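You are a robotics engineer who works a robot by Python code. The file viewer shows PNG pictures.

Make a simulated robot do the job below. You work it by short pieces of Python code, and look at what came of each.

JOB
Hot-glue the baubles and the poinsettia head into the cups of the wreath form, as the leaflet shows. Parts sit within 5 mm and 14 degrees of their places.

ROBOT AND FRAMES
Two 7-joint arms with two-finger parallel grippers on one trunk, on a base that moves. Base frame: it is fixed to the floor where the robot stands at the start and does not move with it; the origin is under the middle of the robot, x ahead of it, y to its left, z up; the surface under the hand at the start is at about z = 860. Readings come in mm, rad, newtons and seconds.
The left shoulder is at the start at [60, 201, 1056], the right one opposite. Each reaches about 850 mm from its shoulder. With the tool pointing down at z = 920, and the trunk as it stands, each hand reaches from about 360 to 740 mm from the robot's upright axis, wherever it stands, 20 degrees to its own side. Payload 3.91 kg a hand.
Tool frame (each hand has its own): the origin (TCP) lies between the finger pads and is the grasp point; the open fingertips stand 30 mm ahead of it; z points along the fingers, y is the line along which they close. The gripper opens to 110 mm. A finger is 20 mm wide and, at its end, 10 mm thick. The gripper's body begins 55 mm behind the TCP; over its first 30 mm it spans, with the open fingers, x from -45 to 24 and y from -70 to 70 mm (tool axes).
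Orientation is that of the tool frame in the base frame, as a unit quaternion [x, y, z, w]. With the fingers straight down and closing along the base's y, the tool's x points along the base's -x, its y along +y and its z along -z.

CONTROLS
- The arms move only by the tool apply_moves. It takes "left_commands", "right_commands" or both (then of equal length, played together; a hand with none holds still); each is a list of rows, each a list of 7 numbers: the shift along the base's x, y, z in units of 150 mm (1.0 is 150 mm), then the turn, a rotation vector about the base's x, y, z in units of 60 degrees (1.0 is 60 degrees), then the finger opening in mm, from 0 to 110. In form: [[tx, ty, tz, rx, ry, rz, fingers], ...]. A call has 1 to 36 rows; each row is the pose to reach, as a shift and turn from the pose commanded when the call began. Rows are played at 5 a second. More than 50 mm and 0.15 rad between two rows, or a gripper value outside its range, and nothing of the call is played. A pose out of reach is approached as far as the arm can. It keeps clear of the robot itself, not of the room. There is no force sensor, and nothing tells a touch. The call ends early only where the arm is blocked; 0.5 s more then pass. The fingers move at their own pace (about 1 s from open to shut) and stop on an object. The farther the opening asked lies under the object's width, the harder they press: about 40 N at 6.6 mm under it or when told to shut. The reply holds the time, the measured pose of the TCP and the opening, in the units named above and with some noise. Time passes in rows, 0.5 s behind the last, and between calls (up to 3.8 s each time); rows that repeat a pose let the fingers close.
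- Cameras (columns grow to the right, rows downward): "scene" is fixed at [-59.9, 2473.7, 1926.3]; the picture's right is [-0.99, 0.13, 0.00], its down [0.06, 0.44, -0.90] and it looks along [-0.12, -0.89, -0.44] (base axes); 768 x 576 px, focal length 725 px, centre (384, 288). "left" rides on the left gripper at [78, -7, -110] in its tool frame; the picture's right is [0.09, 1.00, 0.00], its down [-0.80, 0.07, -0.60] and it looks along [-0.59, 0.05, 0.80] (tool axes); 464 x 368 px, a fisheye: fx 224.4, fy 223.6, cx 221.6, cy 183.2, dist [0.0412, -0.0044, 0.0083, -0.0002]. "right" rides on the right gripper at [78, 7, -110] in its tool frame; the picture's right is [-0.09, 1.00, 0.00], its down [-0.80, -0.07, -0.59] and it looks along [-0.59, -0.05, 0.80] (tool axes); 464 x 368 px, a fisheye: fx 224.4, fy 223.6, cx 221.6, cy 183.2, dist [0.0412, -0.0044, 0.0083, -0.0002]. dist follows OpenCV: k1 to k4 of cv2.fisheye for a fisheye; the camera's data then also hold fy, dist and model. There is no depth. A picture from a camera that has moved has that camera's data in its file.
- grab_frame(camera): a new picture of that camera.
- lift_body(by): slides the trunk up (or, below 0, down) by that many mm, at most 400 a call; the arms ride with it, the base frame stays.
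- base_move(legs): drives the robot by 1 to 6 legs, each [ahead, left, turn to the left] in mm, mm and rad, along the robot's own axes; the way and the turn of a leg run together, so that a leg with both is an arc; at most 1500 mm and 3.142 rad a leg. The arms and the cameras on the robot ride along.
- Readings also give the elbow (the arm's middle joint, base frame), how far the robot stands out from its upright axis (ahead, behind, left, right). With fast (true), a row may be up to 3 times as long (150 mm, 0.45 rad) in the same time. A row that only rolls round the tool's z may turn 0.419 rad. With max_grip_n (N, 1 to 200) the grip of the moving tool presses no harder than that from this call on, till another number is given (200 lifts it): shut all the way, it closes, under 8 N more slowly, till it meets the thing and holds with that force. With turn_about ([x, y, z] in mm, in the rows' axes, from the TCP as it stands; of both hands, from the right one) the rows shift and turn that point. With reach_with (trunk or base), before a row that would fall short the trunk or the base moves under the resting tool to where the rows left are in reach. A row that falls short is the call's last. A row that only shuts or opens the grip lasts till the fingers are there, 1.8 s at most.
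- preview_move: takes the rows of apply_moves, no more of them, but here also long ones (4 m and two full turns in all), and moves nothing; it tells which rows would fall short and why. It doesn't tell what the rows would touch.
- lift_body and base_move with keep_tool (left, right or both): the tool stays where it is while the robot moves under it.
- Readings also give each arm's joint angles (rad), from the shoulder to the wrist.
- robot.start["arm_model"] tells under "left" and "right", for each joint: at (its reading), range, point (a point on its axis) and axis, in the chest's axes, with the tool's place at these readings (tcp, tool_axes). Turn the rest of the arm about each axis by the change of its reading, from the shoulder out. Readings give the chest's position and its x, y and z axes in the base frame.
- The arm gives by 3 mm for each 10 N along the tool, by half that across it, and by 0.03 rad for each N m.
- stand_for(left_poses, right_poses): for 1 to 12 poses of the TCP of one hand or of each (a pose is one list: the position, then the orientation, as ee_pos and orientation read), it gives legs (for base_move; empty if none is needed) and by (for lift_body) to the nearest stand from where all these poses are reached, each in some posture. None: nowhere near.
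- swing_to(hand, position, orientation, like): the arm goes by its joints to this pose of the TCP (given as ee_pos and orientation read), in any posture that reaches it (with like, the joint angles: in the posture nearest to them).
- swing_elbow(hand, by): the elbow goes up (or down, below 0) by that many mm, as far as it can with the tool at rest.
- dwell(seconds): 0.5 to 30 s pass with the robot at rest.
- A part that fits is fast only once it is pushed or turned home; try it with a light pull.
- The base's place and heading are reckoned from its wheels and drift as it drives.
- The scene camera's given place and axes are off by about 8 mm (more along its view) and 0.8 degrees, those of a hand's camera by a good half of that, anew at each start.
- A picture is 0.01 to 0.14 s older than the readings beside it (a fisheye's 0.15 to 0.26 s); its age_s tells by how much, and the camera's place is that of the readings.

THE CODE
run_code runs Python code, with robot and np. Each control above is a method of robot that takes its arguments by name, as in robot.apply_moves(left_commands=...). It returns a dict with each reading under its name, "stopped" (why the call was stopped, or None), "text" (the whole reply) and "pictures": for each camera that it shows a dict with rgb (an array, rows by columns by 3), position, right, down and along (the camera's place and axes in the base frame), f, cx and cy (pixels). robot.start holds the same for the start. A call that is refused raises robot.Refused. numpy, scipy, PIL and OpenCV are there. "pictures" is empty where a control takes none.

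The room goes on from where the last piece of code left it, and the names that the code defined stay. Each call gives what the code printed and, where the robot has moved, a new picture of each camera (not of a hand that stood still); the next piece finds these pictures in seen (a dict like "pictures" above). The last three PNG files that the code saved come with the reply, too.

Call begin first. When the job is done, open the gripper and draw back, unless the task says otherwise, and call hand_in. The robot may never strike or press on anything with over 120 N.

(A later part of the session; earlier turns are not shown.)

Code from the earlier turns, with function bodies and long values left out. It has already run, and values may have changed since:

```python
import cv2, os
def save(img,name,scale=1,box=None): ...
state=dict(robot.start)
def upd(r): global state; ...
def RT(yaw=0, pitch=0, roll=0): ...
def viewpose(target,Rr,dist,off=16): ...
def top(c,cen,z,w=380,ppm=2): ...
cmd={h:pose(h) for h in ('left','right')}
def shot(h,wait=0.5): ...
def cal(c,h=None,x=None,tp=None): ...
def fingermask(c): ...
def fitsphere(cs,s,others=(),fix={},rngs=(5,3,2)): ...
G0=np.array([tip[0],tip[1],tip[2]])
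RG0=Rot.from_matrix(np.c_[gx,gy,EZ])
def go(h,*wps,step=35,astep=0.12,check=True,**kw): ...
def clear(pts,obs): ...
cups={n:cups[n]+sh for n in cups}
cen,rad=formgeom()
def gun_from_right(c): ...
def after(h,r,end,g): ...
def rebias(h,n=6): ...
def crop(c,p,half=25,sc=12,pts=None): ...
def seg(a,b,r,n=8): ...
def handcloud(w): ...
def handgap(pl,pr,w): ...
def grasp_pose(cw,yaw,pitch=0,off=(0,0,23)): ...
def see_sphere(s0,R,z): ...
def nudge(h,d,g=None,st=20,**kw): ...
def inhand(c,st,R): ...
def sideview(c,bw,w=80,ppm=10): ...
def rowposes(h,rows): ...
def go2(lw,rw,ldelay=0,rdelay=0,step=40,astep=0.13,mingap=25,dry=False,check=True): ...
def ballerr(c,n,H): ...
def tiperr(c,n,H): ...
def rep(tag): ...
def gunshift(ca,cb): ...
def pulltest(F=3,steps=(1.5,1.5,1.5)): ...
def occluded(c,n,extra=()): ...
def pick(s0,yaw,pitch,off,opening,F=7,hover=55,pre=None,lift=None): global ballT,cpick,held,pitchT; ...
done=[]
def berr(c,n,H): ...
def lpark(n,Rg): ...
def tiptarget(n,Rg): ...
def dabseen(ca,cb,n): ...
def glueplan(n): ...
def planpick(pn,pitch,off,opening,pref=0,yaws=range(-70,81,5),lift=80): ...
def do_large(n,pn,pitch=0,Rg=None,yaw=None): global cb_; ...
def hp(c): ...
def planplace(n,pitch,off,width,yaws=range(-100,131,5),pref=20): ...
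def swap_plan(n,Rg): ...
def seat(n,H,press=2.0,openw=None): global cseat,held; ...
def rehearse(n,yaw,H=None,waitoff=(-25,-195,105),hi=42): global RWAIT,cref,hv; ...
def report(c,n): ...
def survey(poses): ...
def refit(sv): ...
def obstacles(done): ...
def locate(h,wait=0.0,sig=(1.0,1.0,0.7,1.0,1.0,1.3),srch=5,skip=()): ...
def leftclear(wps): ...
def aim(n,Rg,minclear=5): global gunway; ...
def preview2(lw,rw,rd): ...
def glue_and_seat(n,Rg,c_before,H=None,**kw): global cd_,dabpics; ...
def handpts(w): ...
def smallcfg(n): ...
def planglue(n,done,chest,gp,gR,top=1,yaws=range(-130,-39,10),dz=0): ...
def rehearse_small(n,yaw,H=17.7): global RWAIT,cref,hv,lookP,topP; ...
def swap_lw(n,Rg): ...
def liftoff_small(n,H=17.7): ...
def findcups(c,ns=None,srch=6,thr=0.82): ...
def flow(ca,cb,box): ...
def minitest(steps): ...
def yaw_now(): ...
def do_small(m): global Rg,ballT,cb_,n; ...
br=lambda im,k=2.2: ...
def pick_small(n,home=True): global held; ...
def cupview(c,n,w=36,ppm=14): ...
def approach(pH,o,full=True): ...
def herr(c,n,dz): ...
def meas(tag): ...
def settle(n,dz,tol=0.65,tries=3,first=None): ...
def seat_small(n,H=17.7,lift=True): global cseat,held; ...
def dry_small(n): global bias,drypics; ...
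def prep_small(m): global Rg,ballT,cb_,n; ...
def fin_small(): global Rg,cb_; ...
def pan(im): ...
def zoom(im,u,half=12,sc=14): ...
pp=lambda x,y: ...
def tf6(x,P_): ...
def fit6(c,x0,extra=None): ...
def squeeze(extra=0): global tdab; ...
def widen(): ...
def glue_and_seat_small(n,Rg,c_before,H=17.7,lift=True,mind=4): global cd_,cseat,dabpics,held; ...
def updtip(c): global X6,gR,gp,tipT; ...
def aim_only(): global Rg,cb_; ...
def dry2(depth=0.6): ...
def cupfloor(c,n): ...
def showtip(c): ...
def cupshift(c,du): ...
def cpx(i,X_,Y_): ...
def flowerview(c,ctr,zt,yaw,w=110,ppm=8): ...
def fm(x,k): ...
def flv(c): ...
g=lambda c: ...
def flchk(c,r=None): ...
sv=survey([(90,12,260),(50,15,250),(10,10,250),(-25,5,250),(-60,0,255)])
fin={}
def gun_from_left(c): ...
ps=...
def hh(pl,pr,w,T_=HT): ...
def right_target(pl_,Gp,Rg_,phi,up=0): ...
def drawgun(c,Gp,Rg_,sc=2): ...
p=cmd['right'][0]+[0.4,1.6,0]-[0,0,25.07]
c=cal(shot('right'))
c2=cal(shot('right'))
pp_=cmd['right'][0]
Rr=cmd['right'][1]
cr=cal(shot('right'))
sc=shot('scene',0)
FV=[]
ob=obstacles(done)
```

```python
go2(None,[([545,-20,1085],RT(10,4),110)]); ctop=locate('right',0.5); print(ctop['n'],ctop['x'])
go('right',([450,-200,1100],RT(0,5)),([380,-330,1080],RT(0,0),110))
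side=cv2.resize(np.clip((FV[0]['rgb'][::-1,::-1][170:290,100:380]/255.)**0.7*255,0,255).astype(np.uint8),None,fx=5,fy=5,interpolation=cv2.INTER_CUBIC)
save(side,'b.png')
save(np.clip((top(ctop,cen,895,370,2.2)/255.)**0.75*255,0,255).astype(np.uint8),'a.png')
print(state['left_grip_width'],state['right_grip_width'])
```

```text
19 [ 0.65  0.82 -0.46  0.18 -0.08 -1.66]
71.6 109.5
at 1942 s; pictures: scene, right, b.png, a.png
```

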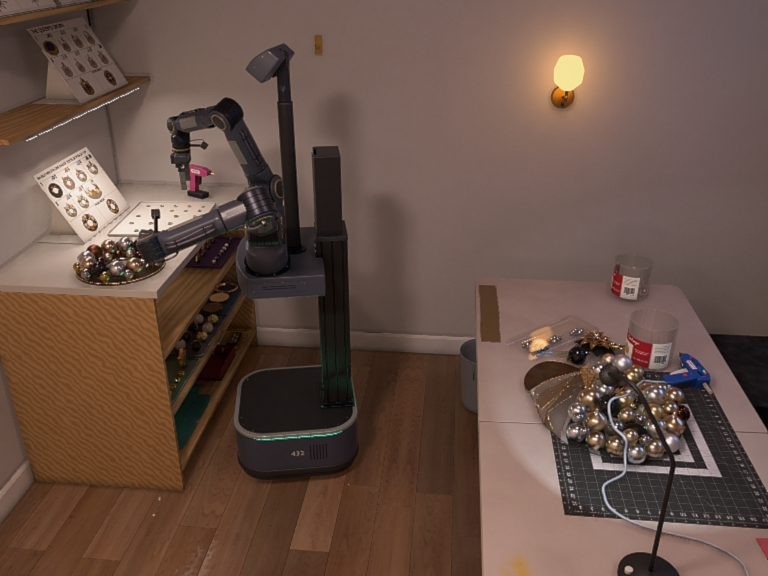

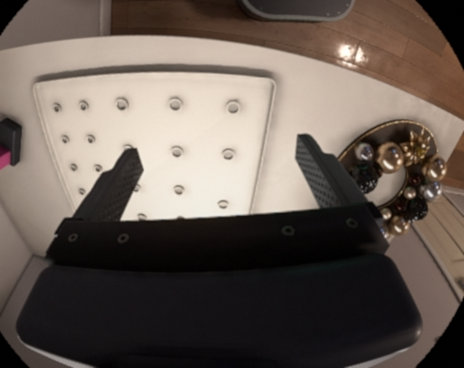

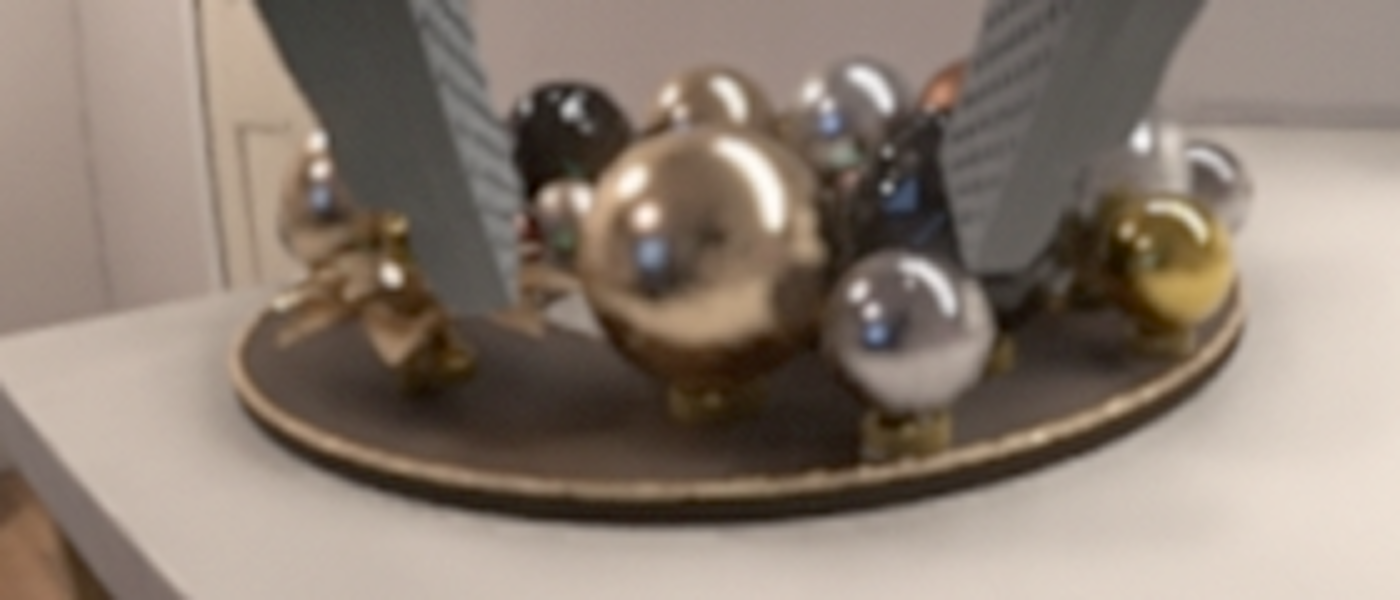

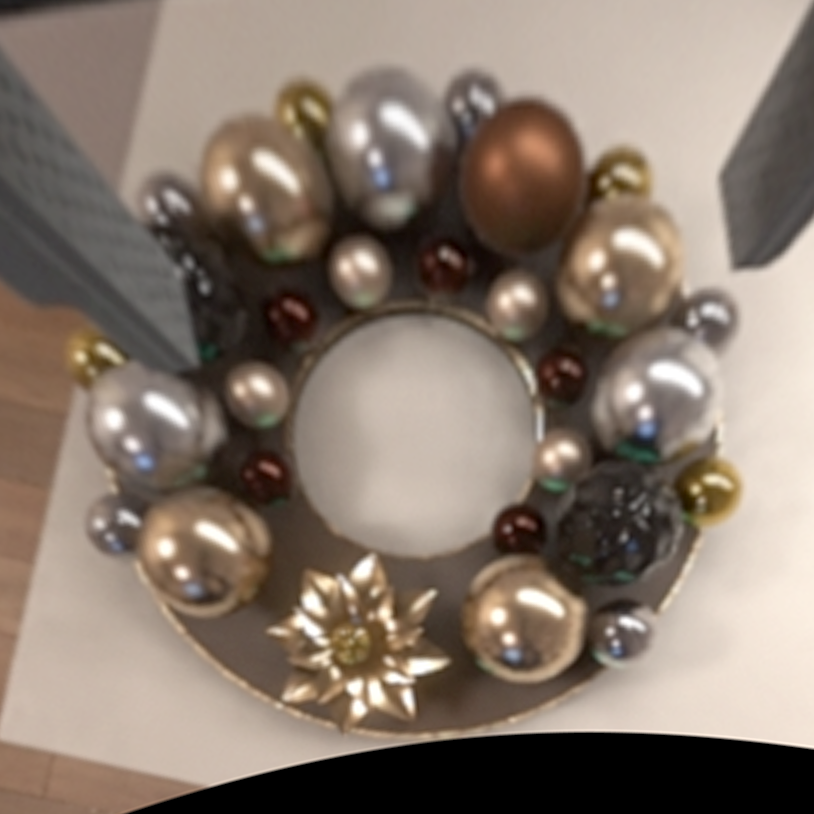

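```python
c=FV[0]; c['mask']=fingermask(c)
for m in ('S8','L9','S7'):
    R_=15.5 if m[0]=='S' else 27.6
    s,e,k=fitsphere([c,ctop],np.r_[fin[m][:2],cups[m][2]+(17.7 if m[0]=='S' else 29.7),R_],fix={3:R_},rngs=(3,2,1.5)); print(m,s[:3]-cups[m],round(e,2),k)
s,e,k=fitsphere(sv+[ctop],np.r_[fin['S0'][:2],cups['S0'][2]+17.7,15.5],[fin['L0'],fin['L1']],fix={3:15.5},rngs=(2,1.5)); print('S0',s[:3]-cups['S0'],round(e,2),k)
go('left',(None,None,100),(None,None,100),check=False); upd(robot.dwell(seconds=3)); print(state['left_grip_width'],state['right_grip_width'],state['left_ee_pos'],state['right_ee_pos'])
```

```text
S8 [ 1.04  0.79 16.07] 0.29 116
L9 [ 0.15 -0.4  28.28] 0.38 124
S7 [-0.61 -0.47 18.18] 0.15 106
S0 [-0.44 -0.57 17.37] 0.21 140
100.0 109.5 [359.6, 329.8, 1100.2] [377.1, -332.4, 1078.6]
at 1946 s; pictures: scene, left
```

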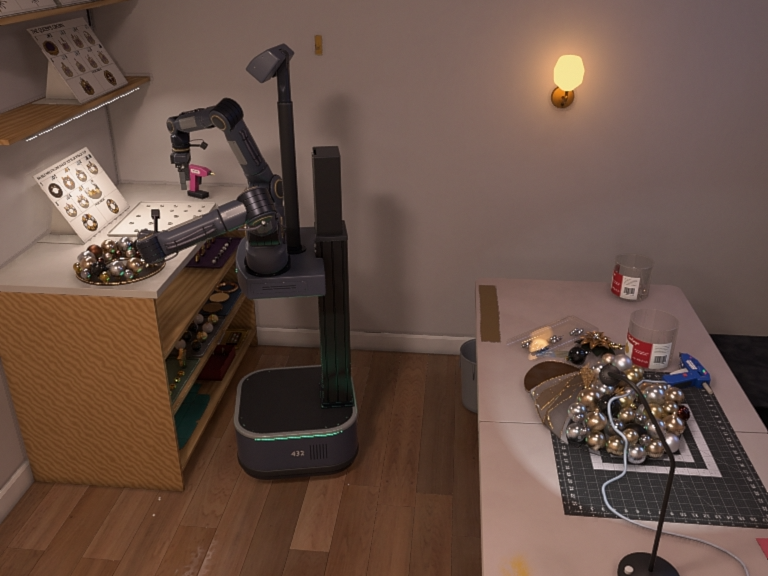

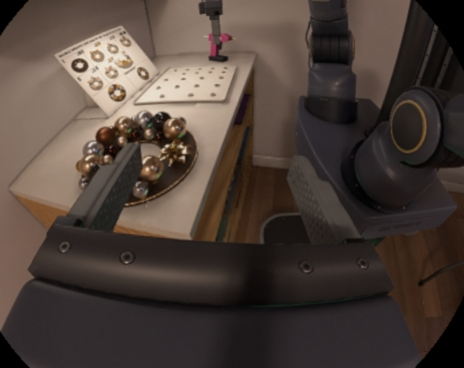

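Request:
hand_in()

```text
Handed in.
```

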